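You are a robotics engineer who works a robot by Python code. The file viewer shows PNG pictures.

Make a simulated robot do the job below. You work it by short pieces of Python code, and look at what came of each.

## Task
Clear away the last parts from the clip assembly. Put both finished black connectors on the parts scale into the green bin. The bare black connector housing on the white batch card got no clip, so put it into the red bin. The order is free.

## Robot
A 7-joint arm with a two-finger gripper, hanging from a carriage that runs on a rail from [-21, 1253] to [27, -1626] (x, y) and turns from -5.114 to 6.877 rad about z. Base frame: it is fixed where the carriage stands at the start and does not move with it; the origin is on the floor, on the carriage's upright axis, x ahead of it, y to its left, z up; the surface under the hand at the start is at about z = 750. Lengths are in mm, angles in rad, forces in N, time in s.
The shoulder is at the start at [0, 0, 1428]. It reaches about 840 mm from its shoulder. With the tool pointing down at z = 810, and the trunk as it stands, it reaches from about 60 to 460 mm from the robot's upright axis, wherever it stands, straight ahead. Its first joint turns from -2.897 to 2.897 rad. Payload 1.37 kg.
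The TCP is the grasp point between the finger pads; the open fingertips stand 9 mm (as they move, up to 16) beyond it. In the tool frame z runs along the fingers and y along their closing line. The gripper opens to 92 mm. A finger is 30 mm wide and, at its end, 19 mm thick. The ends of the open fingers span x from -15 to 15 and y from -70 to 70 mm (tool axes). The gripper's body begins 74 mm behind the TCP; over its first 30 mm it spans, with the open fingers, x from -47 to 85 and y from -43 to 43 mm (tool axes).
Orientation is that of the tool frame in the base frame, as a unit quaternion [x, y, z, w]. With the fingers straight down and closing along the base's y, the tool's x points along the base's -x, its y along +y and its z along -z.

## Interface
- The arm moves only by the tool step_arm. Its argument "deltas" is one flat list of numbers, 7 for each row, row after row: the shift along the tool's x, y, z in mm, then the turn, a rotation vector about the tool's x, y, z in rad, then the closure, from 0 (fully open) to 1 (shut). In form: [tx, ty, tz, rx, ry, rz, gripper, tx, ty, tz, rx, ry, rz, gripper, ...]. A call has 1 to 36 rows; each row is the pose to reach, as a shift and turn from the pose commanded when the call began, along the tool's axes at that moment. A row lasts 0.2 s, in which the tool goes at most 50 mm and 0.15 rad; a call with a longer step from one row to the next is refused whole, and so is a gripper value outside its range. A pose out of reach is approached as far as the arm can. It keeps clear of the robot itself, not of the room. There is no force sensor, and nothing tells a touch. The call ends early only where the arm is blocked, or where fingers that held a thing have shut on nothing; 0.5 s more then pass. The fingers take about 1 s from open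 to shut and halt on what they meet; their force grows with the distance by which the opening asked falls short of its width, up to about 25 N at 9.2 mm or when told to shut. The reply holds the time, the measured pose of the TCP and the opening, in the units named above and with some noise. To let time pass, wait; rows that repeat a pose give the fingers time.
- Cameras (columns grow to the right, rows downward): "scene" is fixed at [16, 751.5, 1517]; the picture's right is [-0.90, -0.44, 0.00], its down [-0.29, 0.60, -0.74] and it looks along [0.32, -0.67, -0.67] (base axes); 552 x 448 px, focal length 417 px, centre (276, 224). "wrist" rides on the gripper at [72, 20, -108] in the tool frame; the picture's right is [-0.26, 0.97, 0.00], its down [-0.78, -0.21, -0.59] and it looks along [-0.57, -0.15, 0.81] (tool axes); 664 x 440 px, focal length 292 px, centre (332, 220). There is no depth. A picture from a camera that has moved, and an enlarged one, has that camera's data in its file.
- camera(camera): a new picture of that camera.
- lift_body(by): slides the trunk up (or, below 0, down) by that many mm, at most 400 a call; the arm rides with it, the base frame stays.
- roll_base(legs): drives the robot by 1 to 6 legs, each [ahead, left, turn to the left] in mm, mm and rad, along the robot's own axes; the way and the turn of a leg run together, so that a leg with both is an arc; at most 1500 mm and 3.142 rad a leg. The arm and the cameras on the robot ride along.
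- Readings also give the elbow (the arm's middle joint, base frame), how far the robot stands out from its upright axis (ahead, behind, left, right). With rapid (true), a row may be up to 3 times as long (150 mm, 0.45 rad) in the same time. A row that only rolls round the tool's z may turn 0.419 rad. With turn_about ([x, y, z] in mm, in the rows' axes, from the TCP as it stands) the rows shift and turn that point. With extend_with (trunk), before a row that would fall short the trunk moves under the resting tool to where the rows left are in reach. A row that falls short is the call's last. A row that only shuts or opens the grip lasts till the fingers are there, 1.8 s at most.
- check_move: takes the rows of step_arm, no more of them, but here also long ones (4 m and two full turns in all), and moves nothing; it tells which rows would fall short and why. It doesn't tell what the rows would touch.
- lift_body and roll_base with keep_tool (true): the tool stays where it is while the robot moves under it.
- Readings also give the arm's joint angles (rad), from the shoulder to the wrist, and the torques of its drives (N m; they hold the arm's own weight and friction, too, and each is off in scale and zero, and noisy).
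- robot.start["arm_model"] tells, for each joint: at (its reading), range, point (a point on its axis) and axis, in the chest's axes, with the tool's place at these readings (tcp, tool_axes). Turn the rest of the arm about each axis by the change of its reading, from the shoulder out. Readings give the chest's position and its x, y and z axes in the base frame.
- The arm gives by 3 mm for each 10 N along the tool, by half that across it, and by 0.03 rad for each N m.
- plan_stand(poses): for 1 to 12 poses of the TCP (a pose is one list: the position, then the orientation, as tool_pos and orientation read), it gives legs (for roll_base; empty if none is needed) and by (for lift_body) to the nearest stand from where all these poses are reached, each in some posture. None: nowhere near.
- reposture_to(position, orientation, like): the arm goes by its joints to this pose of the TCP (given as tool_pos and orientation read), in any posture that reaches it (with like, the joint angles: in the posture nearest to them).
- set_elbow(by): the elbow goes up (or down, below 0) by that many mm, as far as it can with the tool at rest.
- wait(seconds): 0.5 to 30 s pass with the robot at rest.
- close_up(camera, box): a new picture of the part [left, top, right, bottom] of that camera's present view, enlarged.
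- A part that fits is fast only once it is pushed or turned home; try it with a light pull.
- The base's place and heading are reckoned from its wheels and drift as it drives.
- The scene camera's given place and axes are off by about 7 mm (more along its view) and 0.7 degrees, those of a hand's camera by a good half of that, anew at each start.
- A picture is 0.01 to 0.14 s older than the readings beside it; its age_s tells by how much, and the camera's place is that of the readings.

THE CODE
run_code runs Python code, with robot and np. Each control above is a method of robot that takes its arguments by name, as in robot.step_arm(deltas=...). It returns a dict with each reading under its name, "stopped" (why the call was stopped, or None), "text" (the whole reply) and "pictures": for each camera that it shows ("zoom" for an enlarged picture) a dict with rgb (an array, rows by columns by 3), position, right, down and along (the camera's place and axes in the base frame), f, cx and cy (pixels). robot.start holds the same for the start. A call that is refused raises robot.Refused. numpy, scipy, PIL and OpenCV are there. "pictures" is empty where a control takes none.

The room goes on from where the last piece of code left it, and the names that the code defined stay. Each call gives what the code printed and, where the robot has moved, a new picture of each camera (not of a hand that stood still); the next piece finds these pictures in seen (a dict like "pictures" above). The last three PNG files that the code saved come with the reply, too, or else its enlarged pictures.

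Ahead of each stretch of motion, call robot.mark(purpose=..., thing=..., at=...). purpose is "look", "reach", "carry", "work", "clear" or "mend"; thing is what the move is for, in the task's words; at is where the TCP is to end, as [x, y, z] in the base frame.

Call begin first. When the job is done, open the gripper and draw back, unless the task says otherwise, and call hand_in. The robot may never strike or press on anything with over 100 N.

Request:
begin()

```text
The code runs in /workdir/runs/start0.
clock: 0.0
tool_pos: [337.8, 139.4, 1118.9]
orientation: [0.001, 1.0, 0.0, 0.0]
gripper_width: 91.5
joint angles: [-0.559, -0.483, 1.58, 0.915, 0.0, -2.011, 0.559]
joint torques: [-0.07, 8.18, 11.36, 6.72, -0.76, 0.06, -0.01]
elbow: [70.3, 43.4, 1250.6]
trunk travel left (down, up): [-467.0, 193.0]
robot x, y, heading: [2.0, 4.6, 0.008]
stands out: [385.0, 143.0, 241.0, 115.0]
chest position: [0.1, -0.1, 1429.4]
chest axes: [[1.0, 0.0, 0.0], [0.0, 1.0, 0.0], [0.0, 0.0, 1.0]]
at 0 s; pictures: scene, wrist
```

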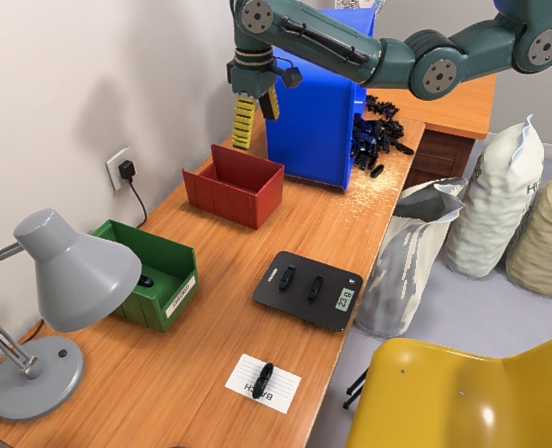

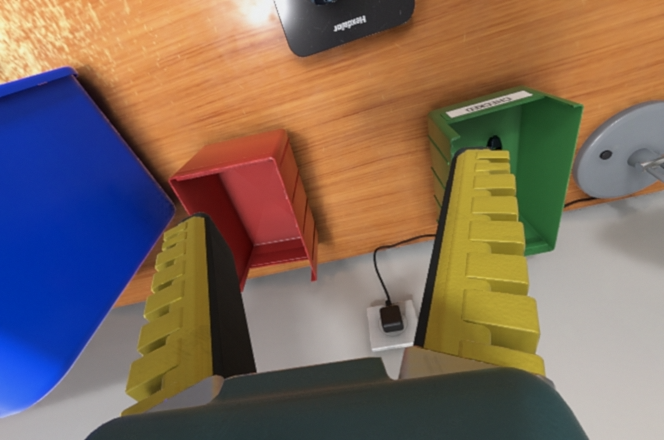

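```python
from PIL import Image
import json
s=robot.start
for k,v in s.items():
    if k not in('pictures',): print(k,v)
for c,p in s['pictures'].items():
    print(c,{k:v for k,v in p.items() if k!='rgb'})
z1=robot.close_up(camera='scene',box=[245,240,370,340])
z2=robot.close_up(camera='scene',box=[215,340,315,425])
z3=robot.close_up(camera='scene',box=[70,130,300,340])
for z in (z1,z2,z3): print({k:v for k,v in z['pictures']['zoom'].items() if k!='rgb'}, z['pictures']['zoom']['rgb'].shape)
```

```text
stopped None
text clock: 0.0
tool_pos: [337.8, 139.4, 1118.9]
orientation: [0.001, 1.0, 0.0, 0.0]
gripper_width: 91.5
joint angles: [-0.559, -0.483, 1.58, 0.915, 0.0, -2.011, 0.559]
joint torques: [-0.07, 8.18, 11.36, 6.72, -0.76, 0.06, -0.01]
elbow: [70.3, 43.4, 1250.6]
trunk travel left (down, up): [-467.0, 193.0]
robot x, y, heading: [2.0, 4.6, 0.008]
stands out: [385.0, 143.0, 241.0, 115.0]
chest position: [0.1, -0.1, 1429.4]
chest axes: [[1.0, 0.0, 0.0], [0.0, 1.0, 0.0], [0.0, 0.0, 1.0]]
clock 0.0
tool_pos [337.8, 139.4, 1118.9]
orientation [0.001, 1.0, 0.0, 0.0]
gripper_width 91.5
joint angles [-0.559, -0.483, 1.58, 0.915, 0.0, -2.011, 0.559]
joint torques [-0.07, 8.18, 11.36, 6.72, -0.76, 0.06, -0.01]
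elbow [70.3, 43.4, 1250.6]
trunk travel left (down, up) [-467.0, 193.0]
robot x, y, heading [2.0, 4.6, 0.008]
stands out [385.0, 143.0, 241.0, 115.0]
chest position [0.1, -0.1, 1429.4]
chest axes [[1.0, 0.0, 0.0], [0.0, 1.0, 0.0], [0.0, 0.0, 1.0]]
arm_model {'at': [-0.55885, -0.48415, 1.57917, 0.9149, 0.0, -2.0101, 0.55868], 'range': [[-2.86234, 2.86234], [-1.15192, 2.16421], [-0.45379, 1.65806], [0.03491, 2.56563], [-2.86234, 2.86234], [-2.00713, 2.00713], [-3.00197, 3.00197]], 'point': [[0.0, 0.0, 98.3], [0.0, 0.0, 0.0], [-61.5, -38.5, -137.9], [69.6, 43.5, -178.2], [153.8, 96.1, -170.3], [337.8, 140.0, -86.1], [337.8, 140.0, -156.1]], 'axis': [[0.0, 0.0, -1.0], [0.5302, -0.8479, 0.0], [0.5302, -0.8479, 0.0], [0.5302, -0.8479, 0.0], [0.7675, 0.4799, 0.4251], [0.5301, -0.8479, 0.0], [-0.0001, -0.0001, -1.0]], 'slides': [False, False, False, False, False, False, False], 'tcp': [337.7, 139.9, -309.1], 'tool_axes': [[-1.0, 0.0, 0.0001], [0.0, 1.0, -0.0001], [-0.0001, -0.0001, -1.0]]}
scene {'position': array([  16. ,  751.5, 1517. ]), 'right': array([-0.8992, -0.4375,  0.    ]), 'down': array([-0.2934,  0.6031, -0.7417]), 'along': array([ 0.3245, -0.667 , -0.6707]), 'f': 417.4, 'cx': 276.0, 'cy': 224.0, 'age_s': 0.04}
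wrist {'position': array([ 266. ,  161. , 1225.8]), 'right': array([2.634e-01, 9.647e-01, 5.000e-04]), 'down': array([ 0.7797, -0.2131,  0.5887]), 'along': array([ 0.5681, -0.1546, -0.8083]), 'f': 291.5, 'cx': 332.0, 'cy': 220.0, 'age_s': 0.022}
{'position': array([  16. ,  751.5, 1517. ]), 'right': array([-0.8992, -0.4375,  0.    ]), 'down': array([-0.2934,  0.6031, -0.7417]), 'along': array([ 0.3245, -0.667 , -0.6707]), 'f': 1843.0, 'cx': 136.9, 'cy': -67.5, 'age_s': 0.04} (448, 552, 3)
{'position': array([  16. ,  751.5, 1517. ]), 'right': array([-0.8992, -0.4375,  0.    ]), 'down': array([-0.2934,  0.6031, -0.7417]), 'along': array([ 0.3245, -0.667 , -0.6707]), 'f': 2199.7, 'cx': 334.0, 'cy': -611.4, 'age_s': 0.04} (448, 552, 3)
{'position': array([  16. ,  751.5, 1517. ]), 'right': array([-0.8992, -0.4375,  0.    ]), 'down': array([-0.2934,  0.6031, -0.7417]), 'along': array([ 0.3245, -0.667 , -0.6707]), 'f': 890.4, 'cx': 470.1, 'cy': 200.5, 'age_s': 0.04} (448, 552, 3)
at 0 s; pictures: 002_zoom.png, 003_zoom.png, 004_zoom.png
```

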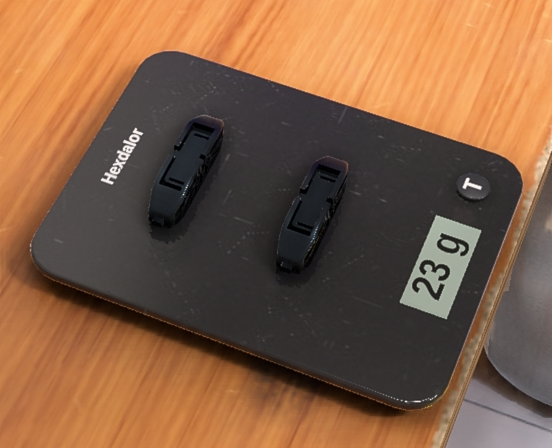

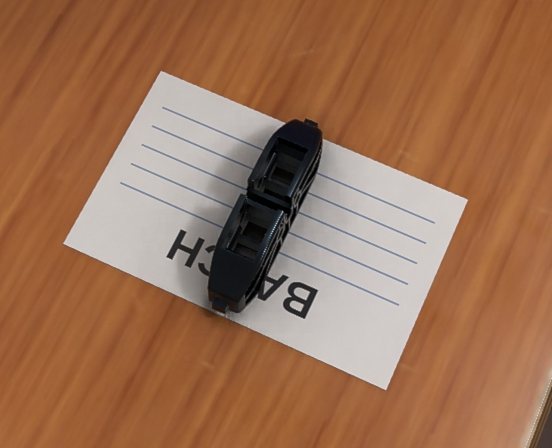

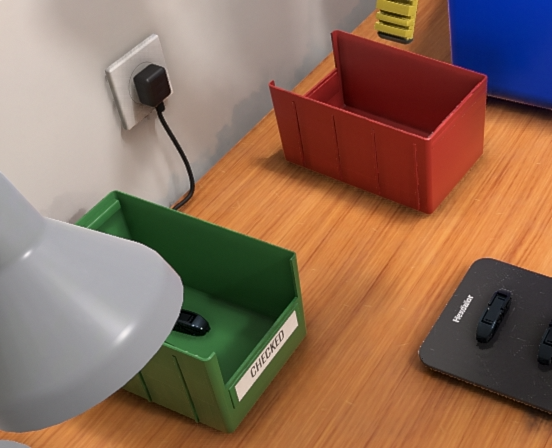

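```python
from scipy.spatial.transform import Rotation as R
def ray(p,u,v):
    d=p['along']+p['right']*(u-p['cx'])/p['f']+p['down']*(v-p['cy'])/p['f']
    return np.array(p['position'],float),d/np.linalg.norm(d)
def onz(p,u,v,z):
    o,d=ray(p,u,v); return o+d*(z-o[2])/d[2]
def proj(p,X):
    d=np.array(X,float)-p['position']; a=d@p['along']
    return np.array([p['cx']+p['f']*(d@p['right'])/a,p['cy']+p['f']*(d@p['down'])/a])
def tri(obs):
    A=np.zeros((3,3));b=np.zeros(3);rs=[]
    for p,u,v in obs:
        o,d=ray(p,u,v);M=np.eye(3)-np.outer(d,d);A+=M;b+=M@o;rs.append((o,M))
    X=np.linalg.solve(A,b)
    return X.round(1),[round(float(np.linalg.norm(M@(X-o))),1) for o,M in rs]
def save(p,name,sc=2):
    im=Image.fromarray(p['rgb']); im.resize((im.width*sc,im.height*sc),Image.LANCZOS).save(name)
np.set_printoptions(precision=3,suppress=True)
S0=s['pictures']['scene'];W0=s['pictures']['wrist']
Z1,Z2,Z3=[z['pictures']['zoom'] for z in (z1,z2,z3)]
wa=robot.close_up(camera='wrist',box=[260,0,430,112])['pictures']['zoom']
wb=robot.close_up(camera='wrist',box=[130,110,400,290])['pictures']['zoom']
wc=robot.close_up(camera='wrist',box=[400,70,664,270])['pictures']['zoom']
for n,p,pts,z in [('card',Z2,[(161,71),(467,200),(387,389),(64,243)],750),('housing',Z2,[(311,122),(220,305)],765),('c1',Z1,[(208,118),(160,220)],785),('c2',Z1,[(333,160),(287,265)],785),('scale',Z1,[(160,48),(528,165),(440,415),(22,262)],770)]:
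    print(n,[onz(p,u,v,z).round(0) for u,v in pts])
```

```text
card [array([275., 372., 750.]), array([148., 369., 750.]), array([145., 445., 750.]), array([273., 448., 750.])]
housing [array([209., 374., 765.]), array([207., 450., 765.])]
c1 [array([272., 139., 785.]), array([265., 213., 785.])]
c2 [array([201., 138., 785.]), array([196., 211., 785.])]
scale [array([323.,  90., 770.]), array([110.,  83., 770.]), array([102., 250., 770.]), array([321., 257., 770.])]
at 0 s; pictures: 005_zoom.png, 006_zoom.png, 007_zoom.png
```

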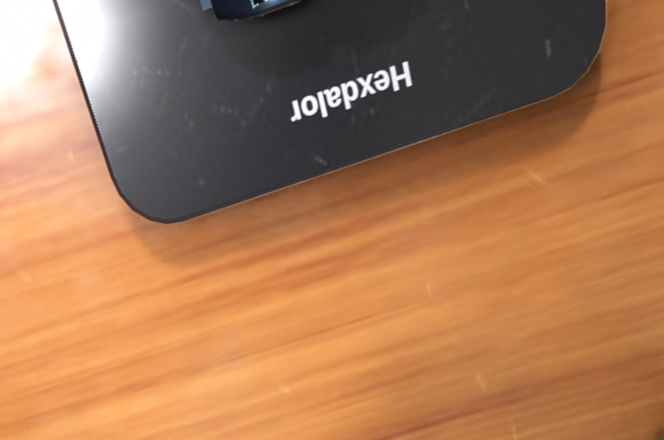

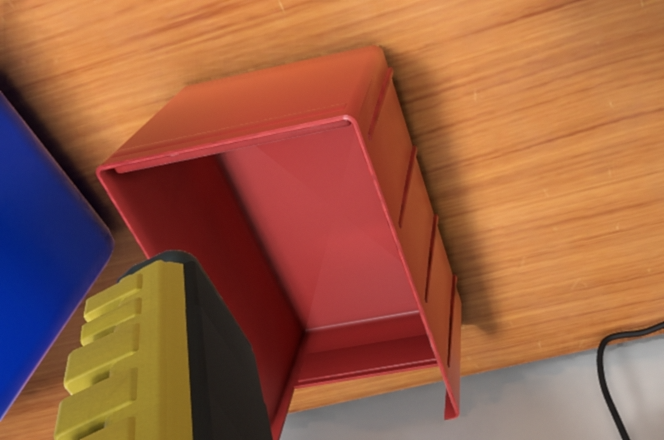

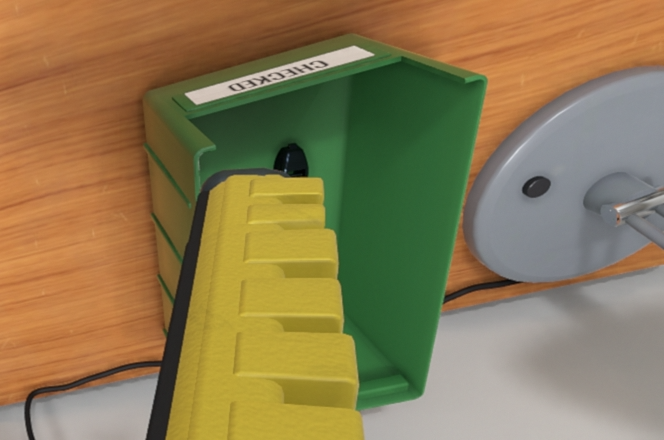

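```python
for n,o in [('red rim x-y+',[(Z3,430,140),(wb,352,117)]),('red rim x-y-',[(Z3,486,75),(wb,100,170)]),('red rim x+y+',[(Z3,271,82),(wb,455,416)]),('red bot',[(Z3,430,212),(wb,380,46)]),
 ('gr rim x-y-',[(Z3,296,252),(wc,198,151)]),('gr rim x-y+',[(Z3,208,360),(wc,485,78)]),('gr bot x-y+',[(Z3,233,432),(wc,355,35)]),('gr bot x-y-',[(Z3,305,335),(wc,145,95)]),
 ('H',[(Z1,106,181),(wa,410,73)]),('r',[(Z1,140,130),(wa,292,110)])]:
    print(n,tri(o))
print(onz(Z3,115,191,845),onz(wc,423,398,845),onz(Z3,333,32,845))
print('in bin', onz(Z3,208,327,765), onz(wc,291,146,765))
save(S0,'s.png',2)
zl=robot.close_up(camera='scene',box=[0,190,220,430])['pictures']['zoom']; save(zl,'l.png',2)
```

```text
red rim x-y+ (array([399.6,  52.2, 886.8]), [6.9, 6.9])
red rim x-y- (array([387.2, -74.9, 903.5]), [8.4, 8.4])
red rim x+y+ (array([639.3,  29.6, 876. ]), [6.7, 6.7])
red bot (array([402. ,  52. , 774.3]), [8.2, 8.2])
gr rim x-y- (array([434.9, 269.2, 885.5]), [7.5, 7.5])
gr rim x-y+ (array([432.5, 413.3, 883.8]), [5.3, 5.3])
gr bot x-y+ (array([434.3, 409.1, 766. ]), [5.1, 5.1])
gr bot x-y- (array([441. , 272.9, 759.7]), [6.6, 6.6])
H (array([294. , 200.5, 785.7]), [7.0, 7.0])
r (array([293.5, 161.8, 786.5]), [6.9, 6.9])
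[711.779 245.608 845.   ] [701.065 446.479 845.   ] [ 672.97  -152.922  845.   ]
in bin [546.523 313.004 765.   ] [497.695 370.471 765.   ]
at 0 s; pictures: s.png, l.png
```

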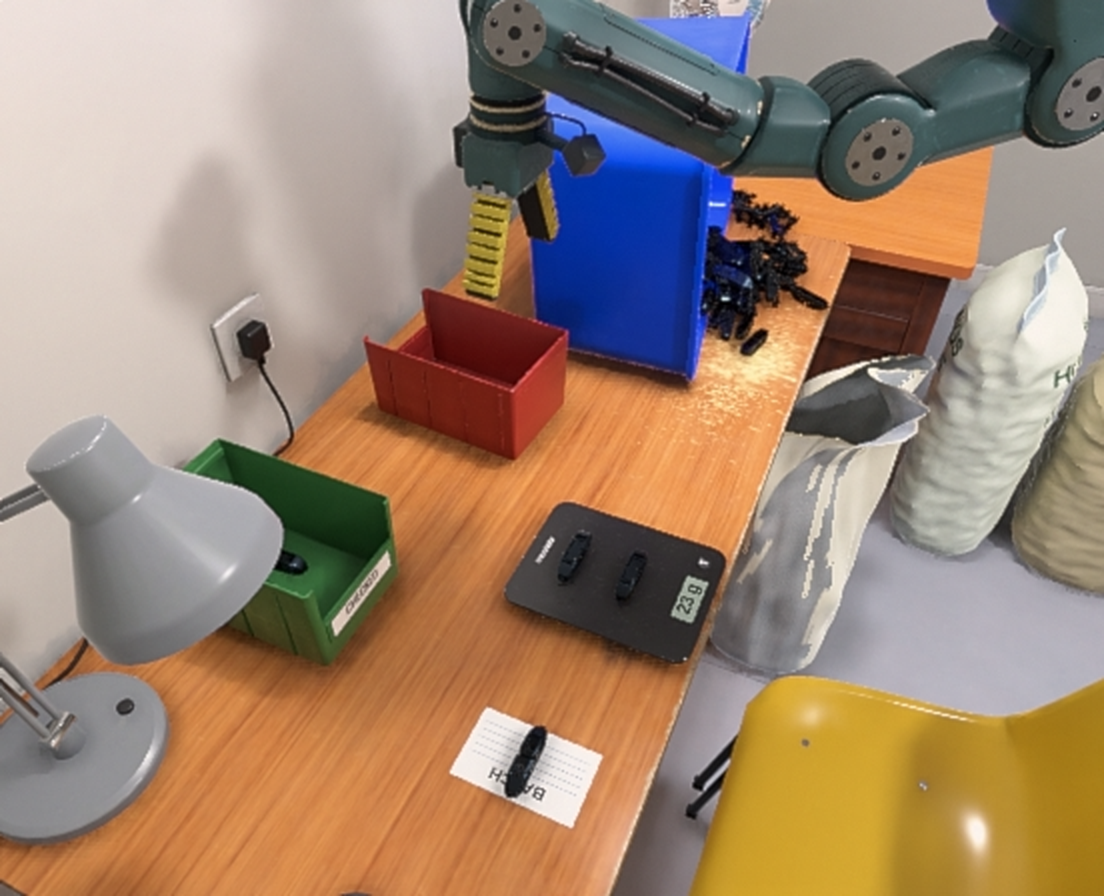

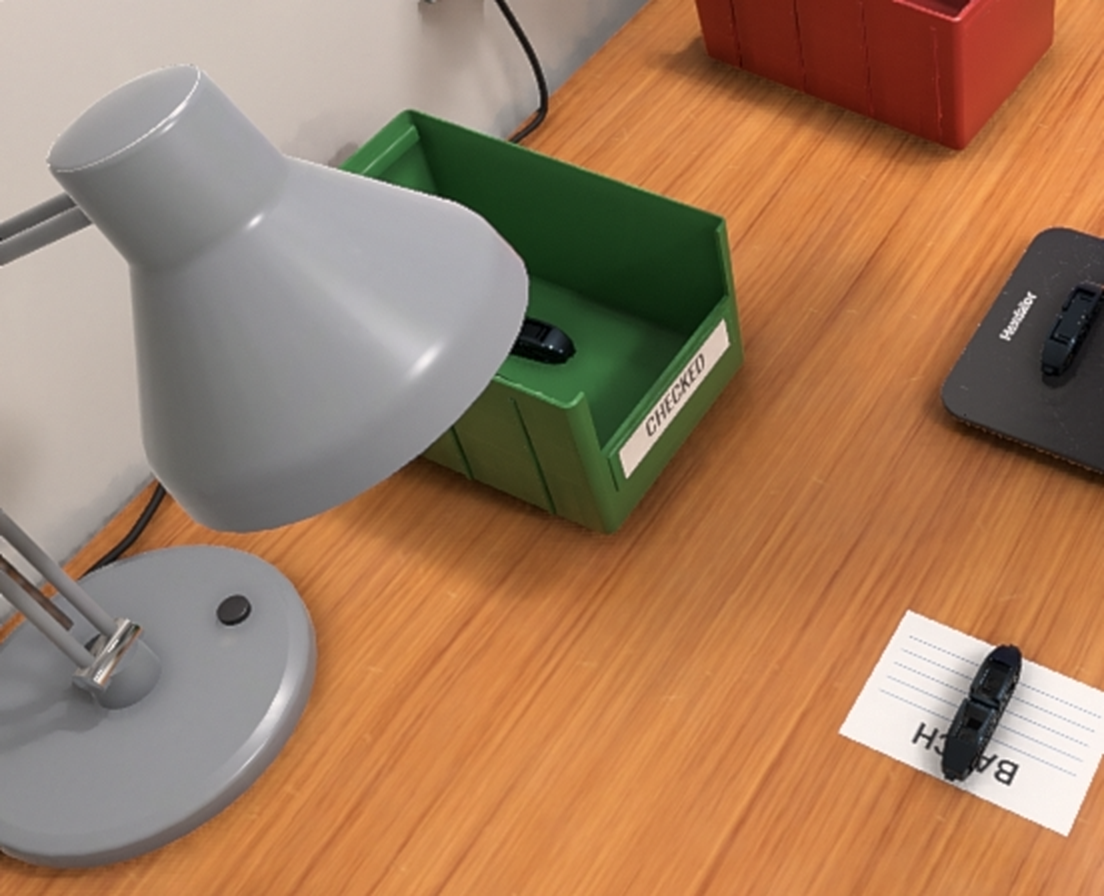

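```python
def Ryaw(a): return R.from_euler('z',a)*R.from_quat([0,1,0,0])
q0=list(Ryaw(0).as_quat());q9=list(Ryaw(np.pi/2).as_quat())
poses=[[268,176,795]+q9,[198,175,795]+q9,[208,412,770]+q9,[268,176,930]+q9,[198,175,930]+q9,[208,412,930]+q9,[570,335,780]+q0,[570,335,930]+q0,[530,-15,775]+q0,[530,-15,930]+q0]
poses=[[float(x) for x in p] for p in poses]
print(robot.plan_stand(poses=poses))
print('blue',[onz(S0,u,v,750).round(0) for u,v in [(345,190),(268,166)]], onz(W0,175,210,750),onz(W0,75,68,750))
print('lamp button',tri([(zl,117,305),(wc,537,187)]))
am=s['arm_model']
def fk(q,chest):
    pts=[np.array(p,float) for p in am['point']]+[np.array(am['tcp'],float)]
    ax=[np.array(a,float) for a in am['axis']]
    T=np.array(am['tool_axes'],float).T
    for i in range(7):
        Rm=R.from_rotvec(ax[i]/np.linalg.norm(ax[i])*(q[i]-am['at'][i])).as_matrix()
        for j in range(i+1,8): pts[j]=pts[i]+Rm@(pts[j]-pts[i])
        for j in range(i+1,7): ax[j]=Rm@ax[j]
        T=Rm@T
    return np.array(pts)+np.array(chest),T
print(fk(s['joint angles'],s['chest position']))
```

```text
{'stopped': None, 'text': 'legs: None\nby: None', 'legs': None, 'by': None, 'pictures': {}}
blue [array([ 267., -239.,  750.]), array([ 533., -252.,  750.])] [ 495.348 -221.855  750.   ] [ 235.853 -220.252  750.   ]
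lamp button (array([575.8, 542.6, 781.4]), [5.0, 5.0])
(array([[   0.1  ,   -0.1  , 1527.7  ],
       [   0.1  ,   -0.1  , 1429.4  ],
       [ -61.26 ,  -38.525, 1291.417],
       [  69.895,   43.537, 1251.423],
       [ 154.073,   96.141, 1259.529],
       [ 337.918,  139.975, 1344.102],
       [ 337.988,  140.019, 1274.102],
       [ 338.041,  140.015, 1121.102]]), array([[-1.   ,  0.   ,  0.001],
       [ 0.   ,  1.   ,  0.001],
       [-0.001,  0.001, -1.   ]]))
at 0 s; pictures: scene, wrist
```

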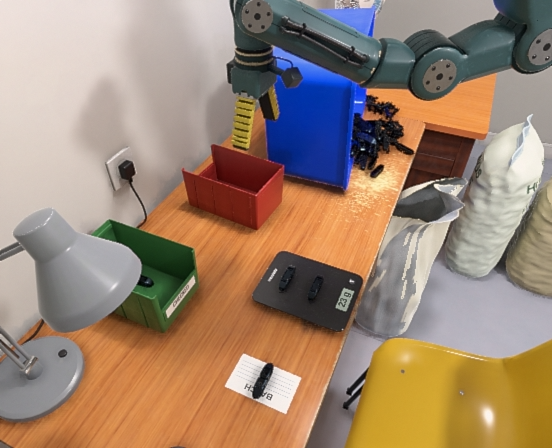

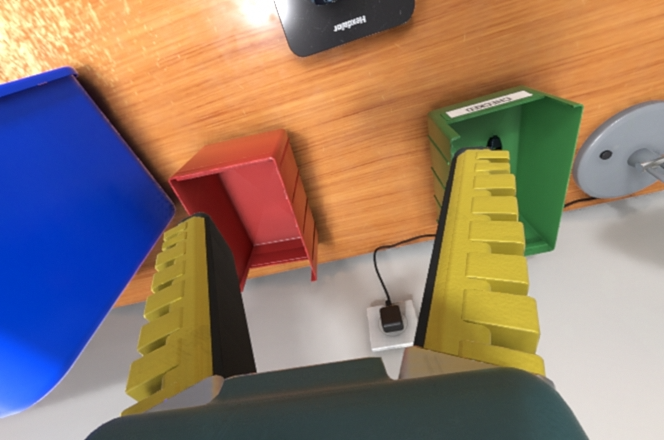

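```python
from scipy.optimize import least_squares
rng=np.array(am['range'])
def ik(P,Rm,chest,q0_):
    def f(q):
        pts,T=fk(q,chest)
        return np.r_[pts[7]-P,300*R.from_matrix(T@Rm.as_matrix().T).as_rotvec(),0.3*(q-q0_)]
    r=least_squares(f,np.clip(q0_,rng[:,0]+1e-3,rng[:,1]-1e-3),bounds=(rng[:,0],rng[:,1]),max_nfev=60)
    return r.x,np.linalg.norm(r.fun[:6])
# planar map
pts=np.array(am['point']);u=np.array([0.8479,0.5302,0])
pl=np.c_[pts@u,pts[:,2]]; c=pl[:,0]+1j*pl[:,1]
print(pl, pts@np.array([-0.5302,0.8479,0]))
L=[c[2]-c[1],c[3]-c[2],c[5]-c[3]]
print(np.abs(L))
g=np.random.default_rng(0)
Q=g.uniform(rng[1:4,0],rng[1:4,1],(3000000,3))-np.array(am['at'][1:4])
cs=np.cumsum(Q,1)
w=sum(L[i]*np.exp(1j*cs[:,i]) for i in range(3))
q6=am['at'][5]-cs[:,2]
ok=np.abs(q6)<2.0
t=w[ok]-223j
for dz in range(-250,-720,-25):
    m=np.abs(t.imag-dz)<3
    r=np.sort(t.real[m]); r=r[r>0]
    print(dz,r.min().round(),r.max().round(), np.diff(r).max().round())
```

```text
[[   0.      98.3  ]
 [   0.       0.   ]
 [ -72.559 -137.9  ]
 [  82.078 -178.2  ]
 [ 181.359 -170.3  ]
 [ 360.649  -86.1  ]
 [ 360.649 -156.1  ]] [  0.      0.     -0.037  -0.018  -0.062 -60.396 -60.396]
[155.824 159.801 293.401]
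-250 428.0 608.0 4.0
-275 402.0 607.0 5.0
-300 369.0 604.0 2.0
-325 237.0 601.0 3.0
-350 84.0 596.0 84.0
-375 76.0 590.0 3.0
-400 64.0 584.0 4.0
-425 49.0 575.0 2.0
-450 26.0 566.0 2.0
-475 1.0 555.0 2.0
-500 0.0 544.0 1.0
-525 0.0 530.0 1.0
-550 0.0 515.0 1.0
-575 0.0 499.0 1.0
-600 0.0 480.0 1.0
-625 0.0 460.0 1.0
-650 0.0 437.0 1.0
-675 0.0 411.0 0.0
-700 0.0 382.0 0.0
at 0 s; pictures: none, as the robot has not moved
```

```python
print('post',tri([(zl,58,335),(wc,615,200)]))
print('hinge end',tri([(zl,65,313),(wc,608,213)]))
for z in (800,815,830):
    a=onz(zl,65,313,z);b=onz(zl,44,343,z);print(a,b,(b-a)/np.linalg.norm(b-a))
    n=(b-a)/np.linalg.norm(b-a);m=(a+b)/2
    for nm,(uu,vv) in dict(cap=(62,58),arm=(40,105),neck=(105,108),rimc=(170,185)).items():
        o,d=ray(zl,uu,vv);t=((m-o)@n)/(d@n);print('  ',nm,(o+t*d).round(),round(t))
zl2=robot.close_up(camera='scene',box=[0,310,110,430])['pictures']['zoom']; save(zl2,'l2.png',2)
za=robot.close_up(camera='scene',box=[200,0,420,170])['pictures']['zoom']; save(za,'a.png',2)
wl=robot.close_up(camera='wrist',box=[560,90,664,210])['pictures']['zoom']; save(wl,'wl.png',1)
```

```text
post (array([597.6, 595.1, 788.5]), [5.0, 5.0])
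hinge end (array([597.1, 578.7, 804.3]), [5.8, 5.8])
[608.201 576.988 800.   ] [600.05  609.108 800.   ] [-0.246  0.969  0.   ]
   cap [ 429.  549. 1193.] 563
   arm [ 466.  558. 1144.] 616
   neck [ 416.  545. 1152.] 580
   rimc [ 394.  540. 1078.] 617
[595.812 580.638 815.   ] [587.832 612.087 815.   ] [-0.246  0.969  0.   ]
   cap [ 421.  553. 1200.] 551
   arm [ 457.  562. 1152.] 603
   neck [ 408.  550. 1159.] 568
   rimc [ 386.  544. 1087.] 604
[583.423 584.289 830.   ] [575.613 615.066 830.   ] [-0.246  0.969  0.   ]
   cap [ 412.  557. 1207.] 539
   arm [ 448.  566. 1159.] 590
   neck [ 400.  554. 1167.] 556
   rimc [ 378.  549. 1096.] 591
at 0 s; pictures: l2.png, a.png, wl.png
```

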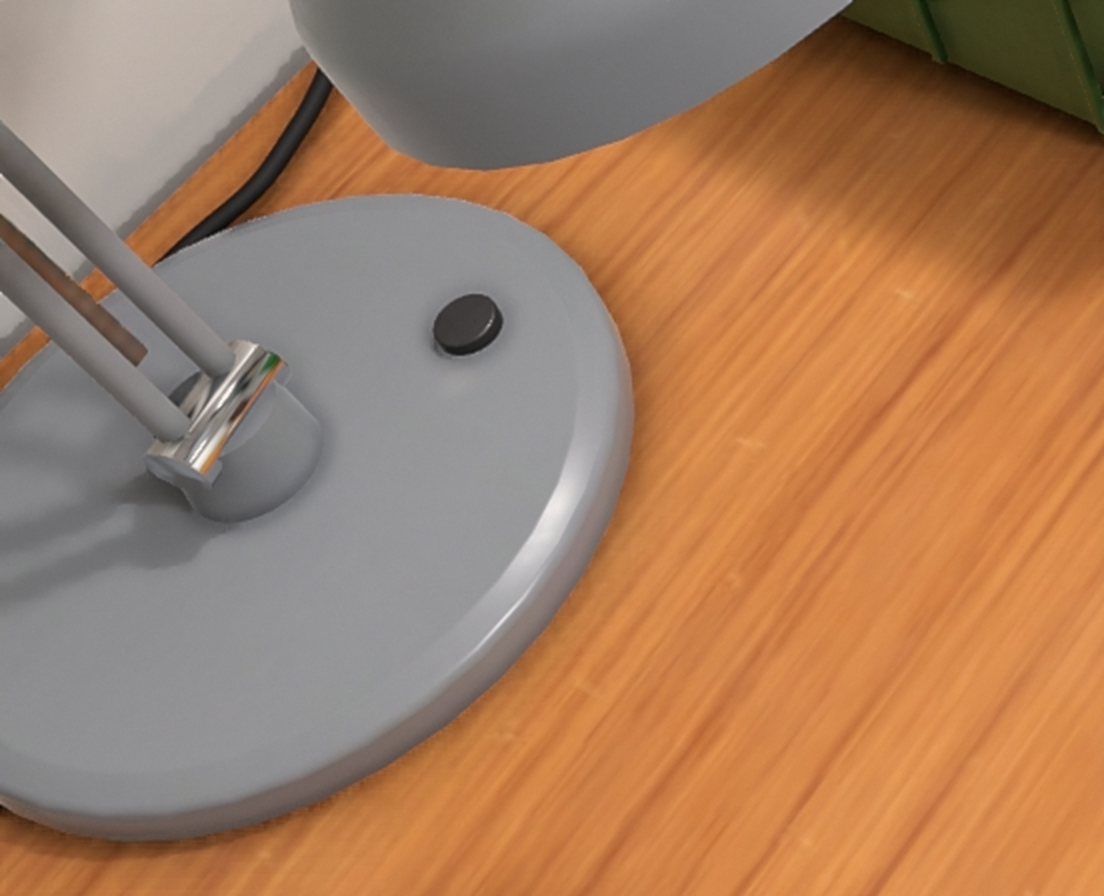

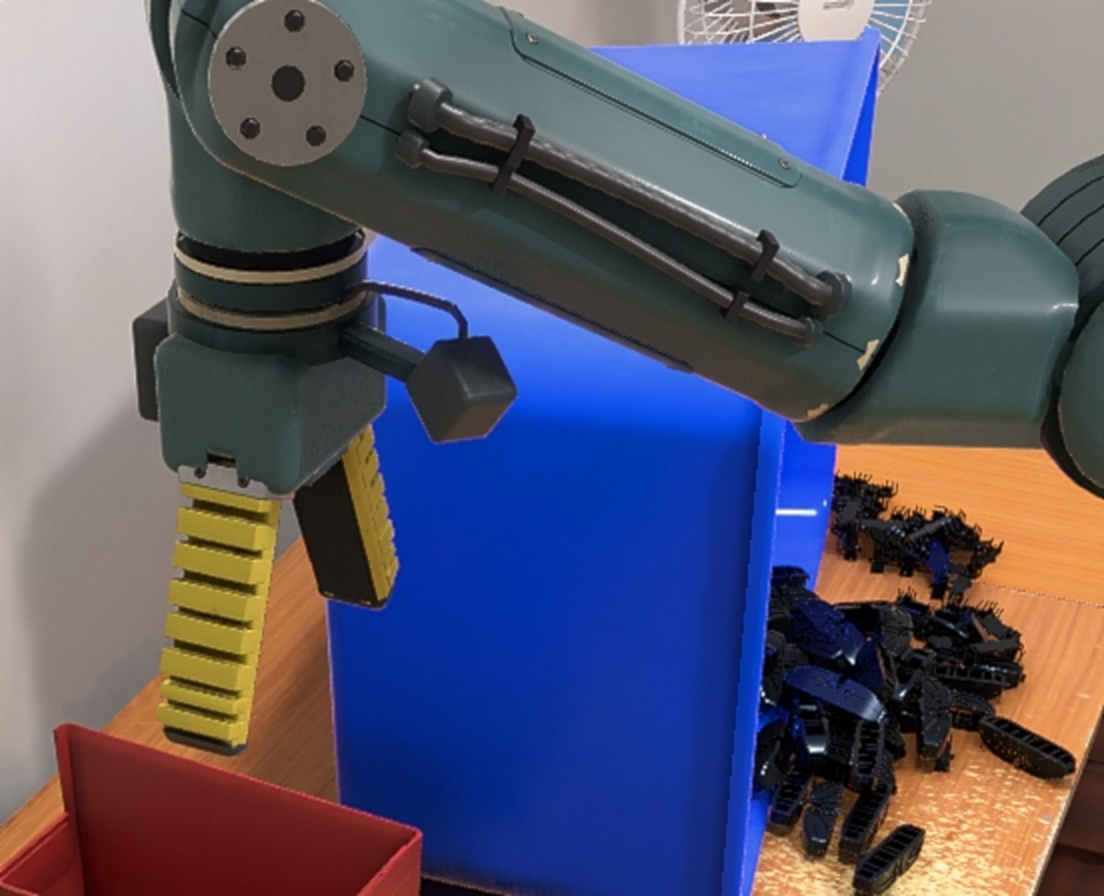

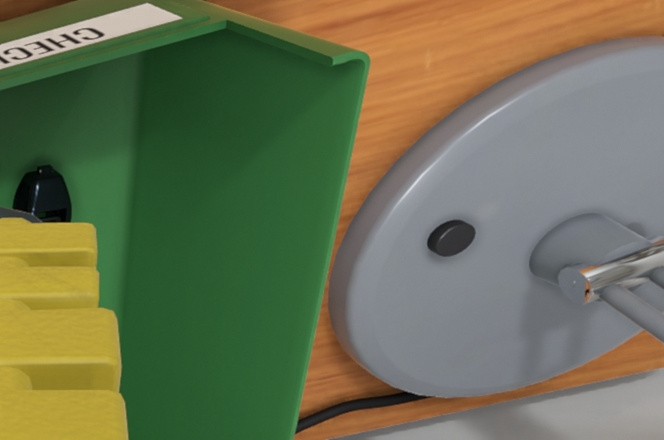

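```python
from scipy.spatial.transform import Slerp
from scipy.interpolate import BSpline
cur=s
def show(r):
    print({k:r[k] for k in ('stopped','clock','tool_pos','orientation','gripper_width','joint angles','chest position')})
def make_rows(ctrl,Rend,g0,g1=None,rot=(0,1),gr=(0,1),vmax=38,wmax=0.135,nmin=4,P0=None,R0=None):
    """smooth B-spline through control polygon; turn and grip change over shares of the way"""
    P0=np.array(cur['tool_pos'] if P0 is None else P0,float);R0=R.from_quat(cur['orientation']) if R0 is None else R0
    C=np.vstack([P0]+[np.array(c,float) for c in ctrl]);k=min(2,len(C)-1)
    kn=np.r_[np.zeros(k),np.linspace(0,1,len(C)-k+1),np.ones(k)]
    X=BSpline(kn,C,k)(np.linspace(0,1,1001))
    ds=np.linalg.norm(np.diff(X,axis=0),axis=1);sl=np.r_[0,np.cumsum(ds)];fr=sl/sl[-1]
    rv=(R0.inv()*Rend).as_rotvec();ang=np.linalg.norm(rv)
    a=np.clip((fr-rot[0])/(rot[1]-rot[0]),0,1)
    cost=np.r_[0,np.cumsum(((ds/vmax)**4+(np.diff(a)*ang/wmax)**4)**.25)]
    ramp=2.0;n=max(nmin,int(np.ceil(cost[-1]+ramp)))
    tt=np.linspace(0,n,2001);v=np.minimum(1,np.minimum(tt,n-tt)/ramp);cc=np.cumsum(v);cc=cc/cc[-1]*cost[-1]
    rows=[];path=[]
    g1=g0 if g1 is None else g1
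    for i in range(1,n+1):
        c_=np.interp(i,tt,cc);P=np.array([np.interp(c_,cost,X[:,j]) for j in range(3)]);ai=np.interp(c_,cost,a);f_=np.interp(c_,cost,fr)
        g_=g0+(g1-g0)*np.clip((f_-gr[0])/(gr[1]-gr[0]),0,1)
        rows+=list(R0.inv().apply(P-P0))+list(rv*ai)+[g_];path.append((P,R0*R.from_rotvec(rv*ai)))
    return [float(x) for x in rows],path
def go(rows):
    global cur
    cur=robot.step_arm(deltas=rows);show(cur);return cur
robot.mark(purpose='reach',thing='first finished black connector on the parts scale',at=[268,176,860])
cur=robot.lift_body(by=-160);show(cur)
rows,path=make_rows([[275,172,920],[268,176,860]],Ryaw(np.pi/2+0.07),0,0.45)
ck=robot.check_move(deltas=rows);print(len(path),ck['text'])
```

```text
{'stopped': None, 'clock': 2.6, 'tool_pos': [338.2, 139.8, 959.8], 'orientation': [0.001, 1.0, 0.0, 0.0], 'gripper_width': 91.5, 'joint angles': [-0.559, -0.48, 1.566, 0.929, 0.0, -2.012, 0.559], 'chest position': [0.0, 0.5, 1269.5]}
15 every row is in reach
at 3 s; pictures: scene, wrist
```

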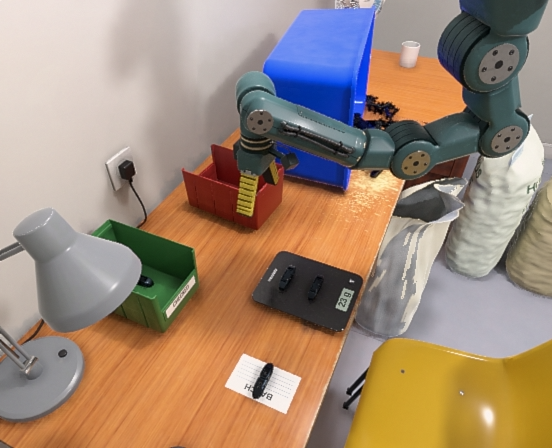

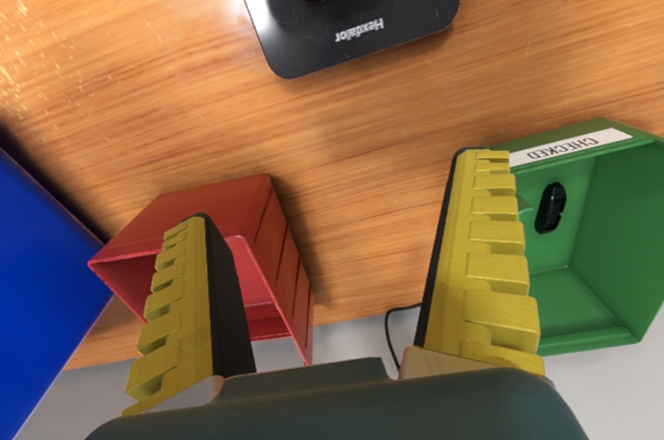

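```python
W1=seen['wrist'];S1=seen['scene'];cur1=cur
def zoom(cam,box): return robot.close_up(camera=cam,box=[int(b) for b in box])['pictures']['zoom']
w1a=zoom('wrist',[260,0,460,132]);w1b=zoom('wrist',[70,165,370,375]);w1c=zoom('wrist',[364,110,664,370])
```

```text
at 3 s; pictures: 017_zoom.png, 018_zoom.png, 019_zoom.png
```

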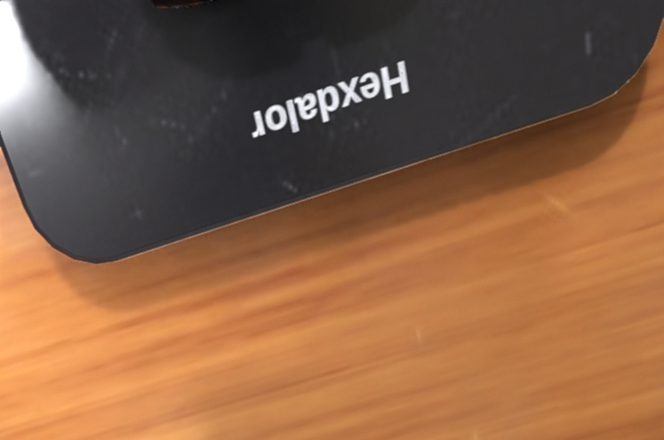

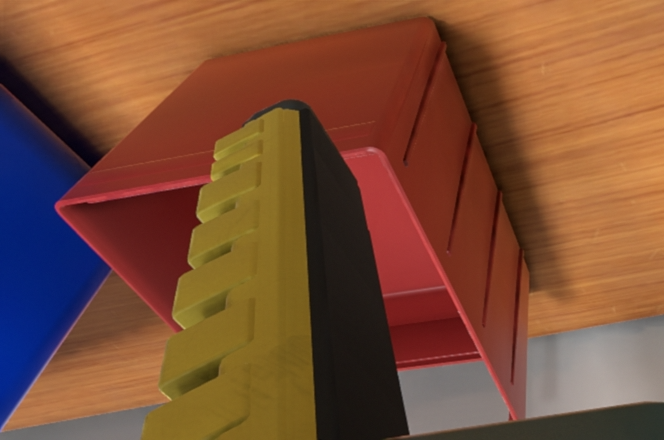

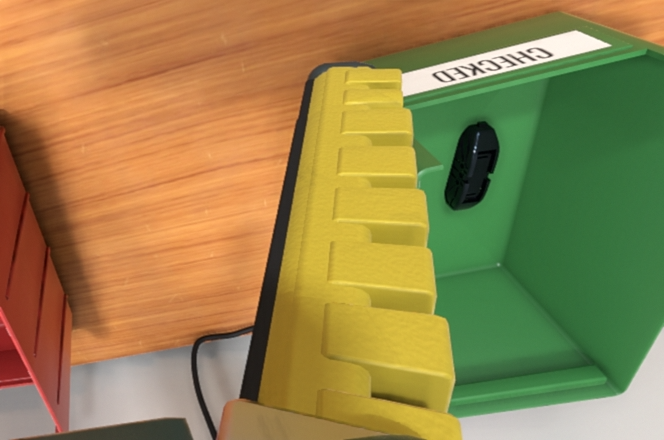

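```python
for n,o in [('red rim x-y+',[(w1b,381,150),(wb,352,117)]),('red rim x-y-',[(w1b,58,206),(wb,100,170)]),('red bot',[(w1b,431,18),(wb,380,46)]),
 ('gr rim x+y+',[(w1c,623,395),(wc,423,398)]),('gr bot x-y+',[(w1c,560,13),(wc,355,35)]),('label',[(w1c,611,44),(wc,375,55)]),('conn',[(w1c,482,123),(wc,292,144)]),
 ('H',[(w1a,407,77),(wa,410,73)]),('r',[(w1a,253,125),(wa,292,110)])]:
    print(n,tri(o))
go(rows)
```

```text
red rim x-y+ (array([395. ,  49.1, 881. ]), [0.4, 0.4])
red rim x-y- (array([386.5, -93.5, 883.1]), [0.3, 0.3])
red bot (array([397.7,  46.5, 761.3]), [0.0, 0.0])
gr rim x+y+ (array([659.7, 419.7, 881.1]), [0.4, 0.4])
gr bot x-y+ (array([434. , 414.8, 751.7]), [0.2, 0.2])
label (array([426.7, 395. , 813.6]), [0.8, 0.8])
conn (array([495.5, 370.8, 766.1]), [0.3, 0.3])
H (array([288.4, 199.6, 765.2]), [0.2, 0.2])
r (array([288.3, 158.7, 762.8]), [0.3, 0.3])
{'stopped': None, 'clock': 6.1, 'tool_pos': [267.3, 176.3, 859.3], 'orientation': [0.733, -0.681, 0.001, 0.002], 'gripper_width': 50.6, 'joint angles': [-0.773, -0.733, 1.436, 1.089, -0.002, -1.796, -0.871], 'chest position': [0.2, -0.3, 1264.5]}
at 6 s; pictures: scene, wrist
```

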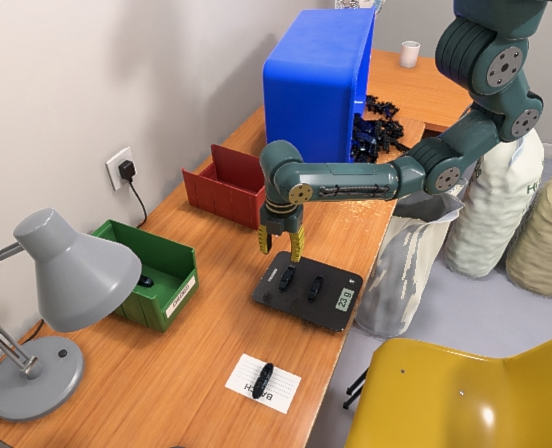

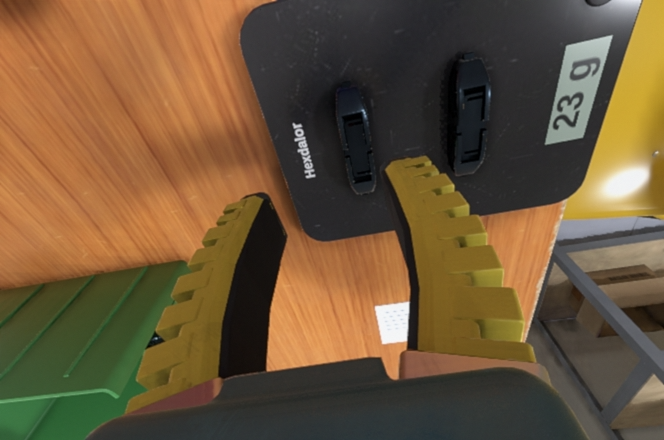

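```python
W2=seen['wrist'];S2=seen['scene'];cur2=cur
w2a=zoom('wrist',[250,70,450,202]);w2b=zoom('wrist',[410,30,640,182]);s2=zoom('scene',[235,200,345,300])
save(w2a,'a.png');save(w2b,'b.png');save(s2,'c.png')
```

```text
at 6 s; pictures: a.png, b.png, c.png
```

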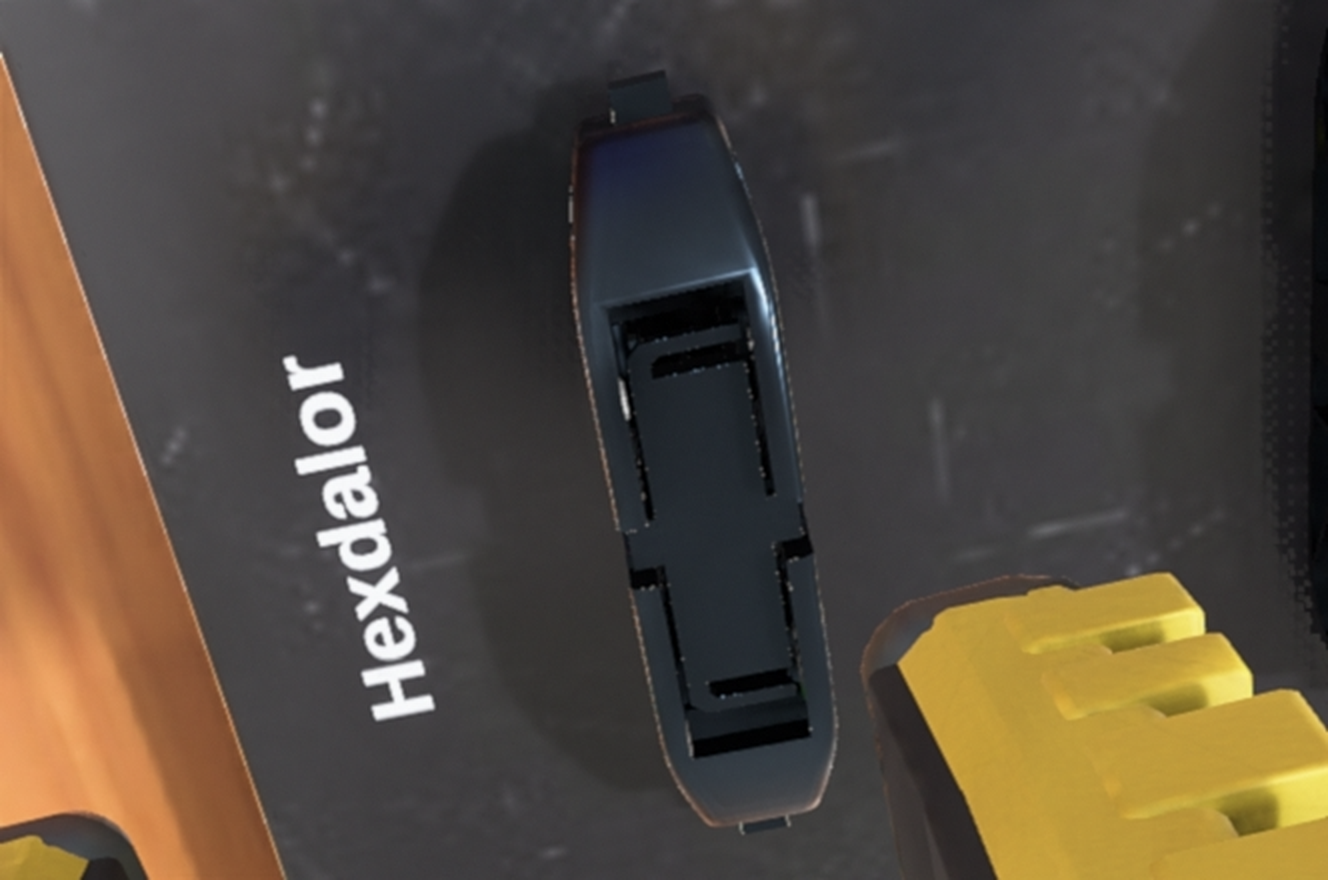

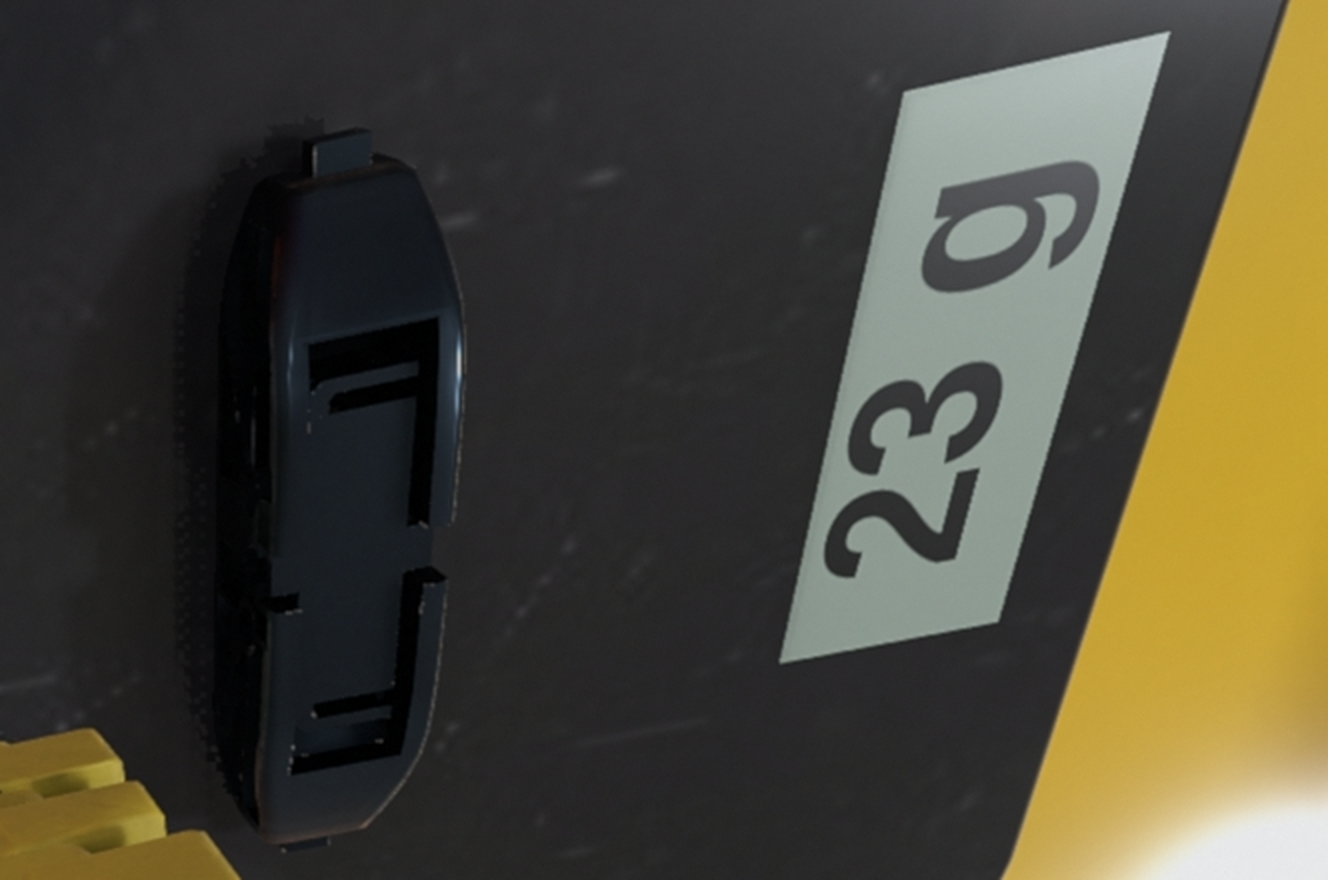

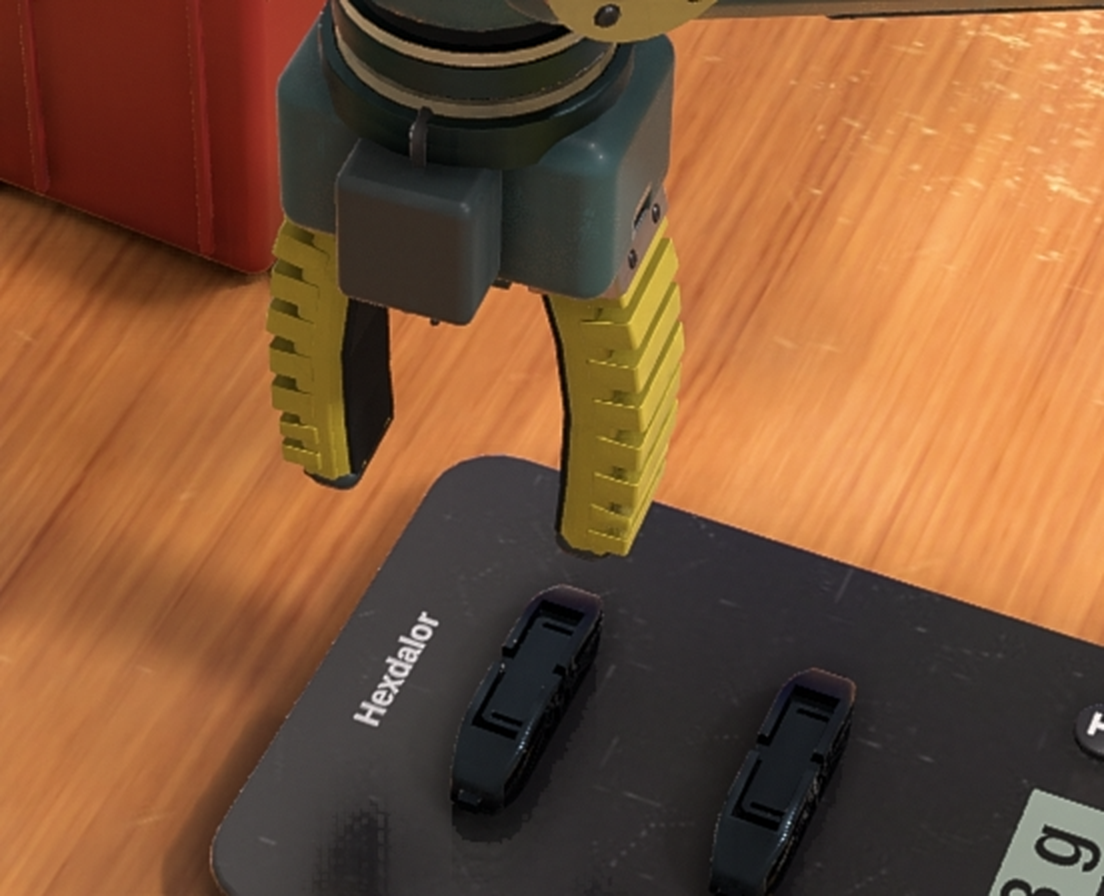

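```python
def h(p,u,v): return (p,u/2,v/2)
OBS={
'H':[(wa,410,73),(w1a,407,77),h(w2a,404,715),h(s2,366,722)],
'r':[(wa,292,118),(w1a,253,135),h(w2a,290,357),h(s2,423,612)],
'd1':[h(w2b,903,92),(Z1,437,215)],'d2':[h(w2b,1170,31),(Z1,482,230)],'d3':[h(w2b,999,621),(Z1,445,319)],'d4':[h(w2b,779,663),(Z1,400,301)],
'c1a':[h(w2a,605,307),h(s2,543,598)],'c1b':[h(w2a,750,272),h(s2,587,612)],'c1c':[h(w2a,810,737),h(s2,517,740)],'c1d':[h(w2a,694,757),h(s2,471,724)],
'c2a':[h(w2b,308,345),h(s2,795,682)],'c2b':[h(w2b,438,318),h(s2,840,697)],'c2c':[h(w2b,400,755),h(s2,780,829)],'c2d':[h(w2b,291,774),h(s2,732,812)],
'red1':[(w1b,381,150),(wb,352,117),(Z3,430,140)],'red2':[(w1b,58,206),(wb,100,170),(Z3,486,75)],'red3':[(Z3,271,82),(wb,455,416)],
'gr1':[(Z3,296,252),(wc,198,151)],'gr2':[(Z3,208,360),(wc,485,78)],'gr3':[(w1c,623,395),(wc,423,398)],
'label':[(w1c,611,44),(wc,375,55),h(zl,627,479)],'label2':[(wc,195,105),h(zl,725,320)],
'button':[h(zl2,468,322),(wl,452,238)],
'card1':[(W2,375,306),(Z2,161,71)],'card2':[(W2,381,343),(Z2,64,243)],
}
def is_scene(p): return abs(p['position'][2]-1517)<1
def corr(p,x):
    e=x[:6] if is_scene(p) else x[6:12]
    M=np.c_[p['right'],p['down'],p['along']];M2=M@R.from_rotvec(e[3:]).as_matrix()
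    q=dict(p);q['position']=p['position']+M@e[:3];q['right'],q['down'],q['along']=M2.T;return q
def bundle():
    global CAL,PT
    names=list(OBS);x0=np.r_[np.zeros(12),np.concatenate([tri(OBS[n])[0] for n in names])]
    sig=np.r_[6,6,10,[.010]*3,3,3,5,[.006]*3]
    def f(x):
        res=[x[:12]/sig];cache={}
        for i,n in enumerate(names):
            X=x[12+3*i:15+3*i]
            for p,u,v in OBS[n]:
                if id(p) not in cache: cache[id(p)]=corr(p,x)
                dist=np.linalg.norm(X-p['position'])
                res.append((proj(cache[id(p)],X)-[u,v])/np.hypot(1.0,p['f']*np.hypot(0.5/dist,0.0008 if not is_scene(p) else 0)))
        return np.concatenate(res)
    r=least_squares(f,x0,x_scale=np.r_[sig,np.ones(len(x0)-12)*3],loss='soft_l1')
    CAL=r.x[:12];PT={n:r.x[12+3*i:15+3*i] for i,n in enumerate(names)}
    sd=np.sqrt(np.diag(np.linalg.inv(r.jac.T@r.jac)))
    print(CAL,np.sqrt(np.mean(r.fun**2)))
    for i,n in enumerate(names): print(n,PT[n].round(1),sd[12+3*i:15+3*i].round(1))
bundle()
def C(p): return corr(p,CAL)
def part(n):
    a,b,c,d=[PT[n+k] for k in 'abcd'];m=(a+b+c+d)/4;ax=(c+d-a-b)/2
    return m,np.arctan2(ax[1],ax[0])
print(part('c1'),part('c2'))
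```

```text
[ 3.784  0.638 -2.195 -0.007  0.01   0.005  0.393  0.594  0.894  0.002
  0.001 -0.001] 0.8776175455465484
H [288.  198.9 775.7] [0.6 0.8 4.5]
r [290.1 158.7 775.7] [0.5 0.6 4.6]
d1 [126.7 145.6 775. ] [1.7 1.  4.3]
d2 [102.9 145.  775. ] [1.8 1.1 4.2]
d3 [101.8 204.5 775.4] [1.9 1.3 4.2]
d4 [125.8 204.8 775.7] [1.7 1.2 4.2]
c1a [258.5 154.8 792.7] [0.7 0.7 4.5]
c1b [245.8 154.3 792.8] [0.9 0.7 4.4]
c1c [245.3 200.7 792.7] [0.9 1.  4.3]
c1d [257.4 200.8 792.6] [0.9 1.  4.3]
c2a [189.3 153.4 792.9] [1.2 0.8 4.3]
c2b [177.3 153.3 793. ] [1.3 0.9 4.3]
c2c [176.2 199.  793. ] [1.3 1.1 4.2]
c2d [188.2 199.  793.2] [1.2 1.  4.2]
red1 [394.9  50.1 881.2] [1.5 1.6 4.6]
red2 [386.9 -92.3 882.9] [1.6 2.4 4.3]
red3 [619.6  36.2 884.6] [3.9 2.6 5.7]
gr1 [428.  268.  883.7] [1.7 1.5 4.6]
gr2 [427.  411.9 882.3] [1.9 2.4 4.5]
gr3 [659.3 420.  880.6] [3.5 2.9 4.2]
label [426.8 396.3 812. ] [2.9 3.6 5.6]
label2 [427.6 287.7 816.8] [1.6 1.7 4.9]
button [569.3 540.2 781.3] [3.2 3.6 5.2]
card1 [258.8 378.2 757.8] [1.7 2.3 4.5]
card2 [257.9 453.1 757.4] [2.  2.8 4.5]
(array([251.754, 177.664, 792.703]), np.float64(1.5870395254894545)) (array([182.757, 176.17 , 793.048]), np.float64(1.59544974855934))
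at 6 s; pictures: none, as the robot has not moved
```

```python
def on_toolx(p,u,v,x,c):
    o,d=ray(p,u,v);Rt=R.from_quat(c['orientation']);o=Rt.inv().apply(o-np.array(c['tool_pos']));d=Rt.inv().apply(d)
    return (o+d*(x-o[0])/d[0]).round(1)
for x in (-15,-10):
  print([on_toolx(C(s2),u/2,v/2,x,cur2) for u,v in [(590,557),(335,488),(557,535),(362,470),(630,553),(283,460)]])
for x in (15,10):
  print([on_toolx(C(w2a),u/2,v/2,x,cur2) for u,v in [(900,605),(1020,576),(862,660),(80,812),(135,860)]])
for (u,v) in [(638,75),(766,830)]: print(onz(C(w2a),u/2,v/2,785))
for (u,v) in [(622,540),(808,520)]: print(onz(C(w2a),u/2,v/2,791))
for (u,v) in [(340,132),(305,848)]: print(onz(C(w2b),u/2,v/2,785))
```

```text
[array([-15. ,  33.6,   5. ]), array([-15. , -32.2,   6.2]), array([-15. ,  25.1,   0.6]), array([-15. , -25. ,  -2.9]), array([-15. ,  43.5,  -0.4]), array([-15. , -45.8,   1.5])]
[array([-10. ,  32. ,  10.8]), array([-10. , -34.3,  12. ]), array([-10. ,  23.5,   6.3]), array([-10. , -27. ,   2.8]), array([-10. ,  42. ,   5.4]), array([-10. , -48. ,   7.2])]
[array([15. , 26.7,  6.8]), array([15. , 34.3,  6.8]), array([15. , 23.4,  0.7]), array([ 15. , -29.1,   5.7]), array([ 15. , -23.6,  -2.7])]
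[array([10. , 27.4, 17. ]), array([10. , 35.7, 16.9]), array([10. , 23.9, 10.3]), array([ 10. , -33.4,  15.8]), array([ 10. , -27.4,   6.6])]
[252.524 138.29  785.   ]
[250.993 215.408 785.   ]
[260.66  177.169 791.   ]
[242.967 178.532 791.   ]
[184.646 136.926 785.   ]
[182.761 213.714 785.   ]
at 6 s; pictures: none, as the robot has not moved
```

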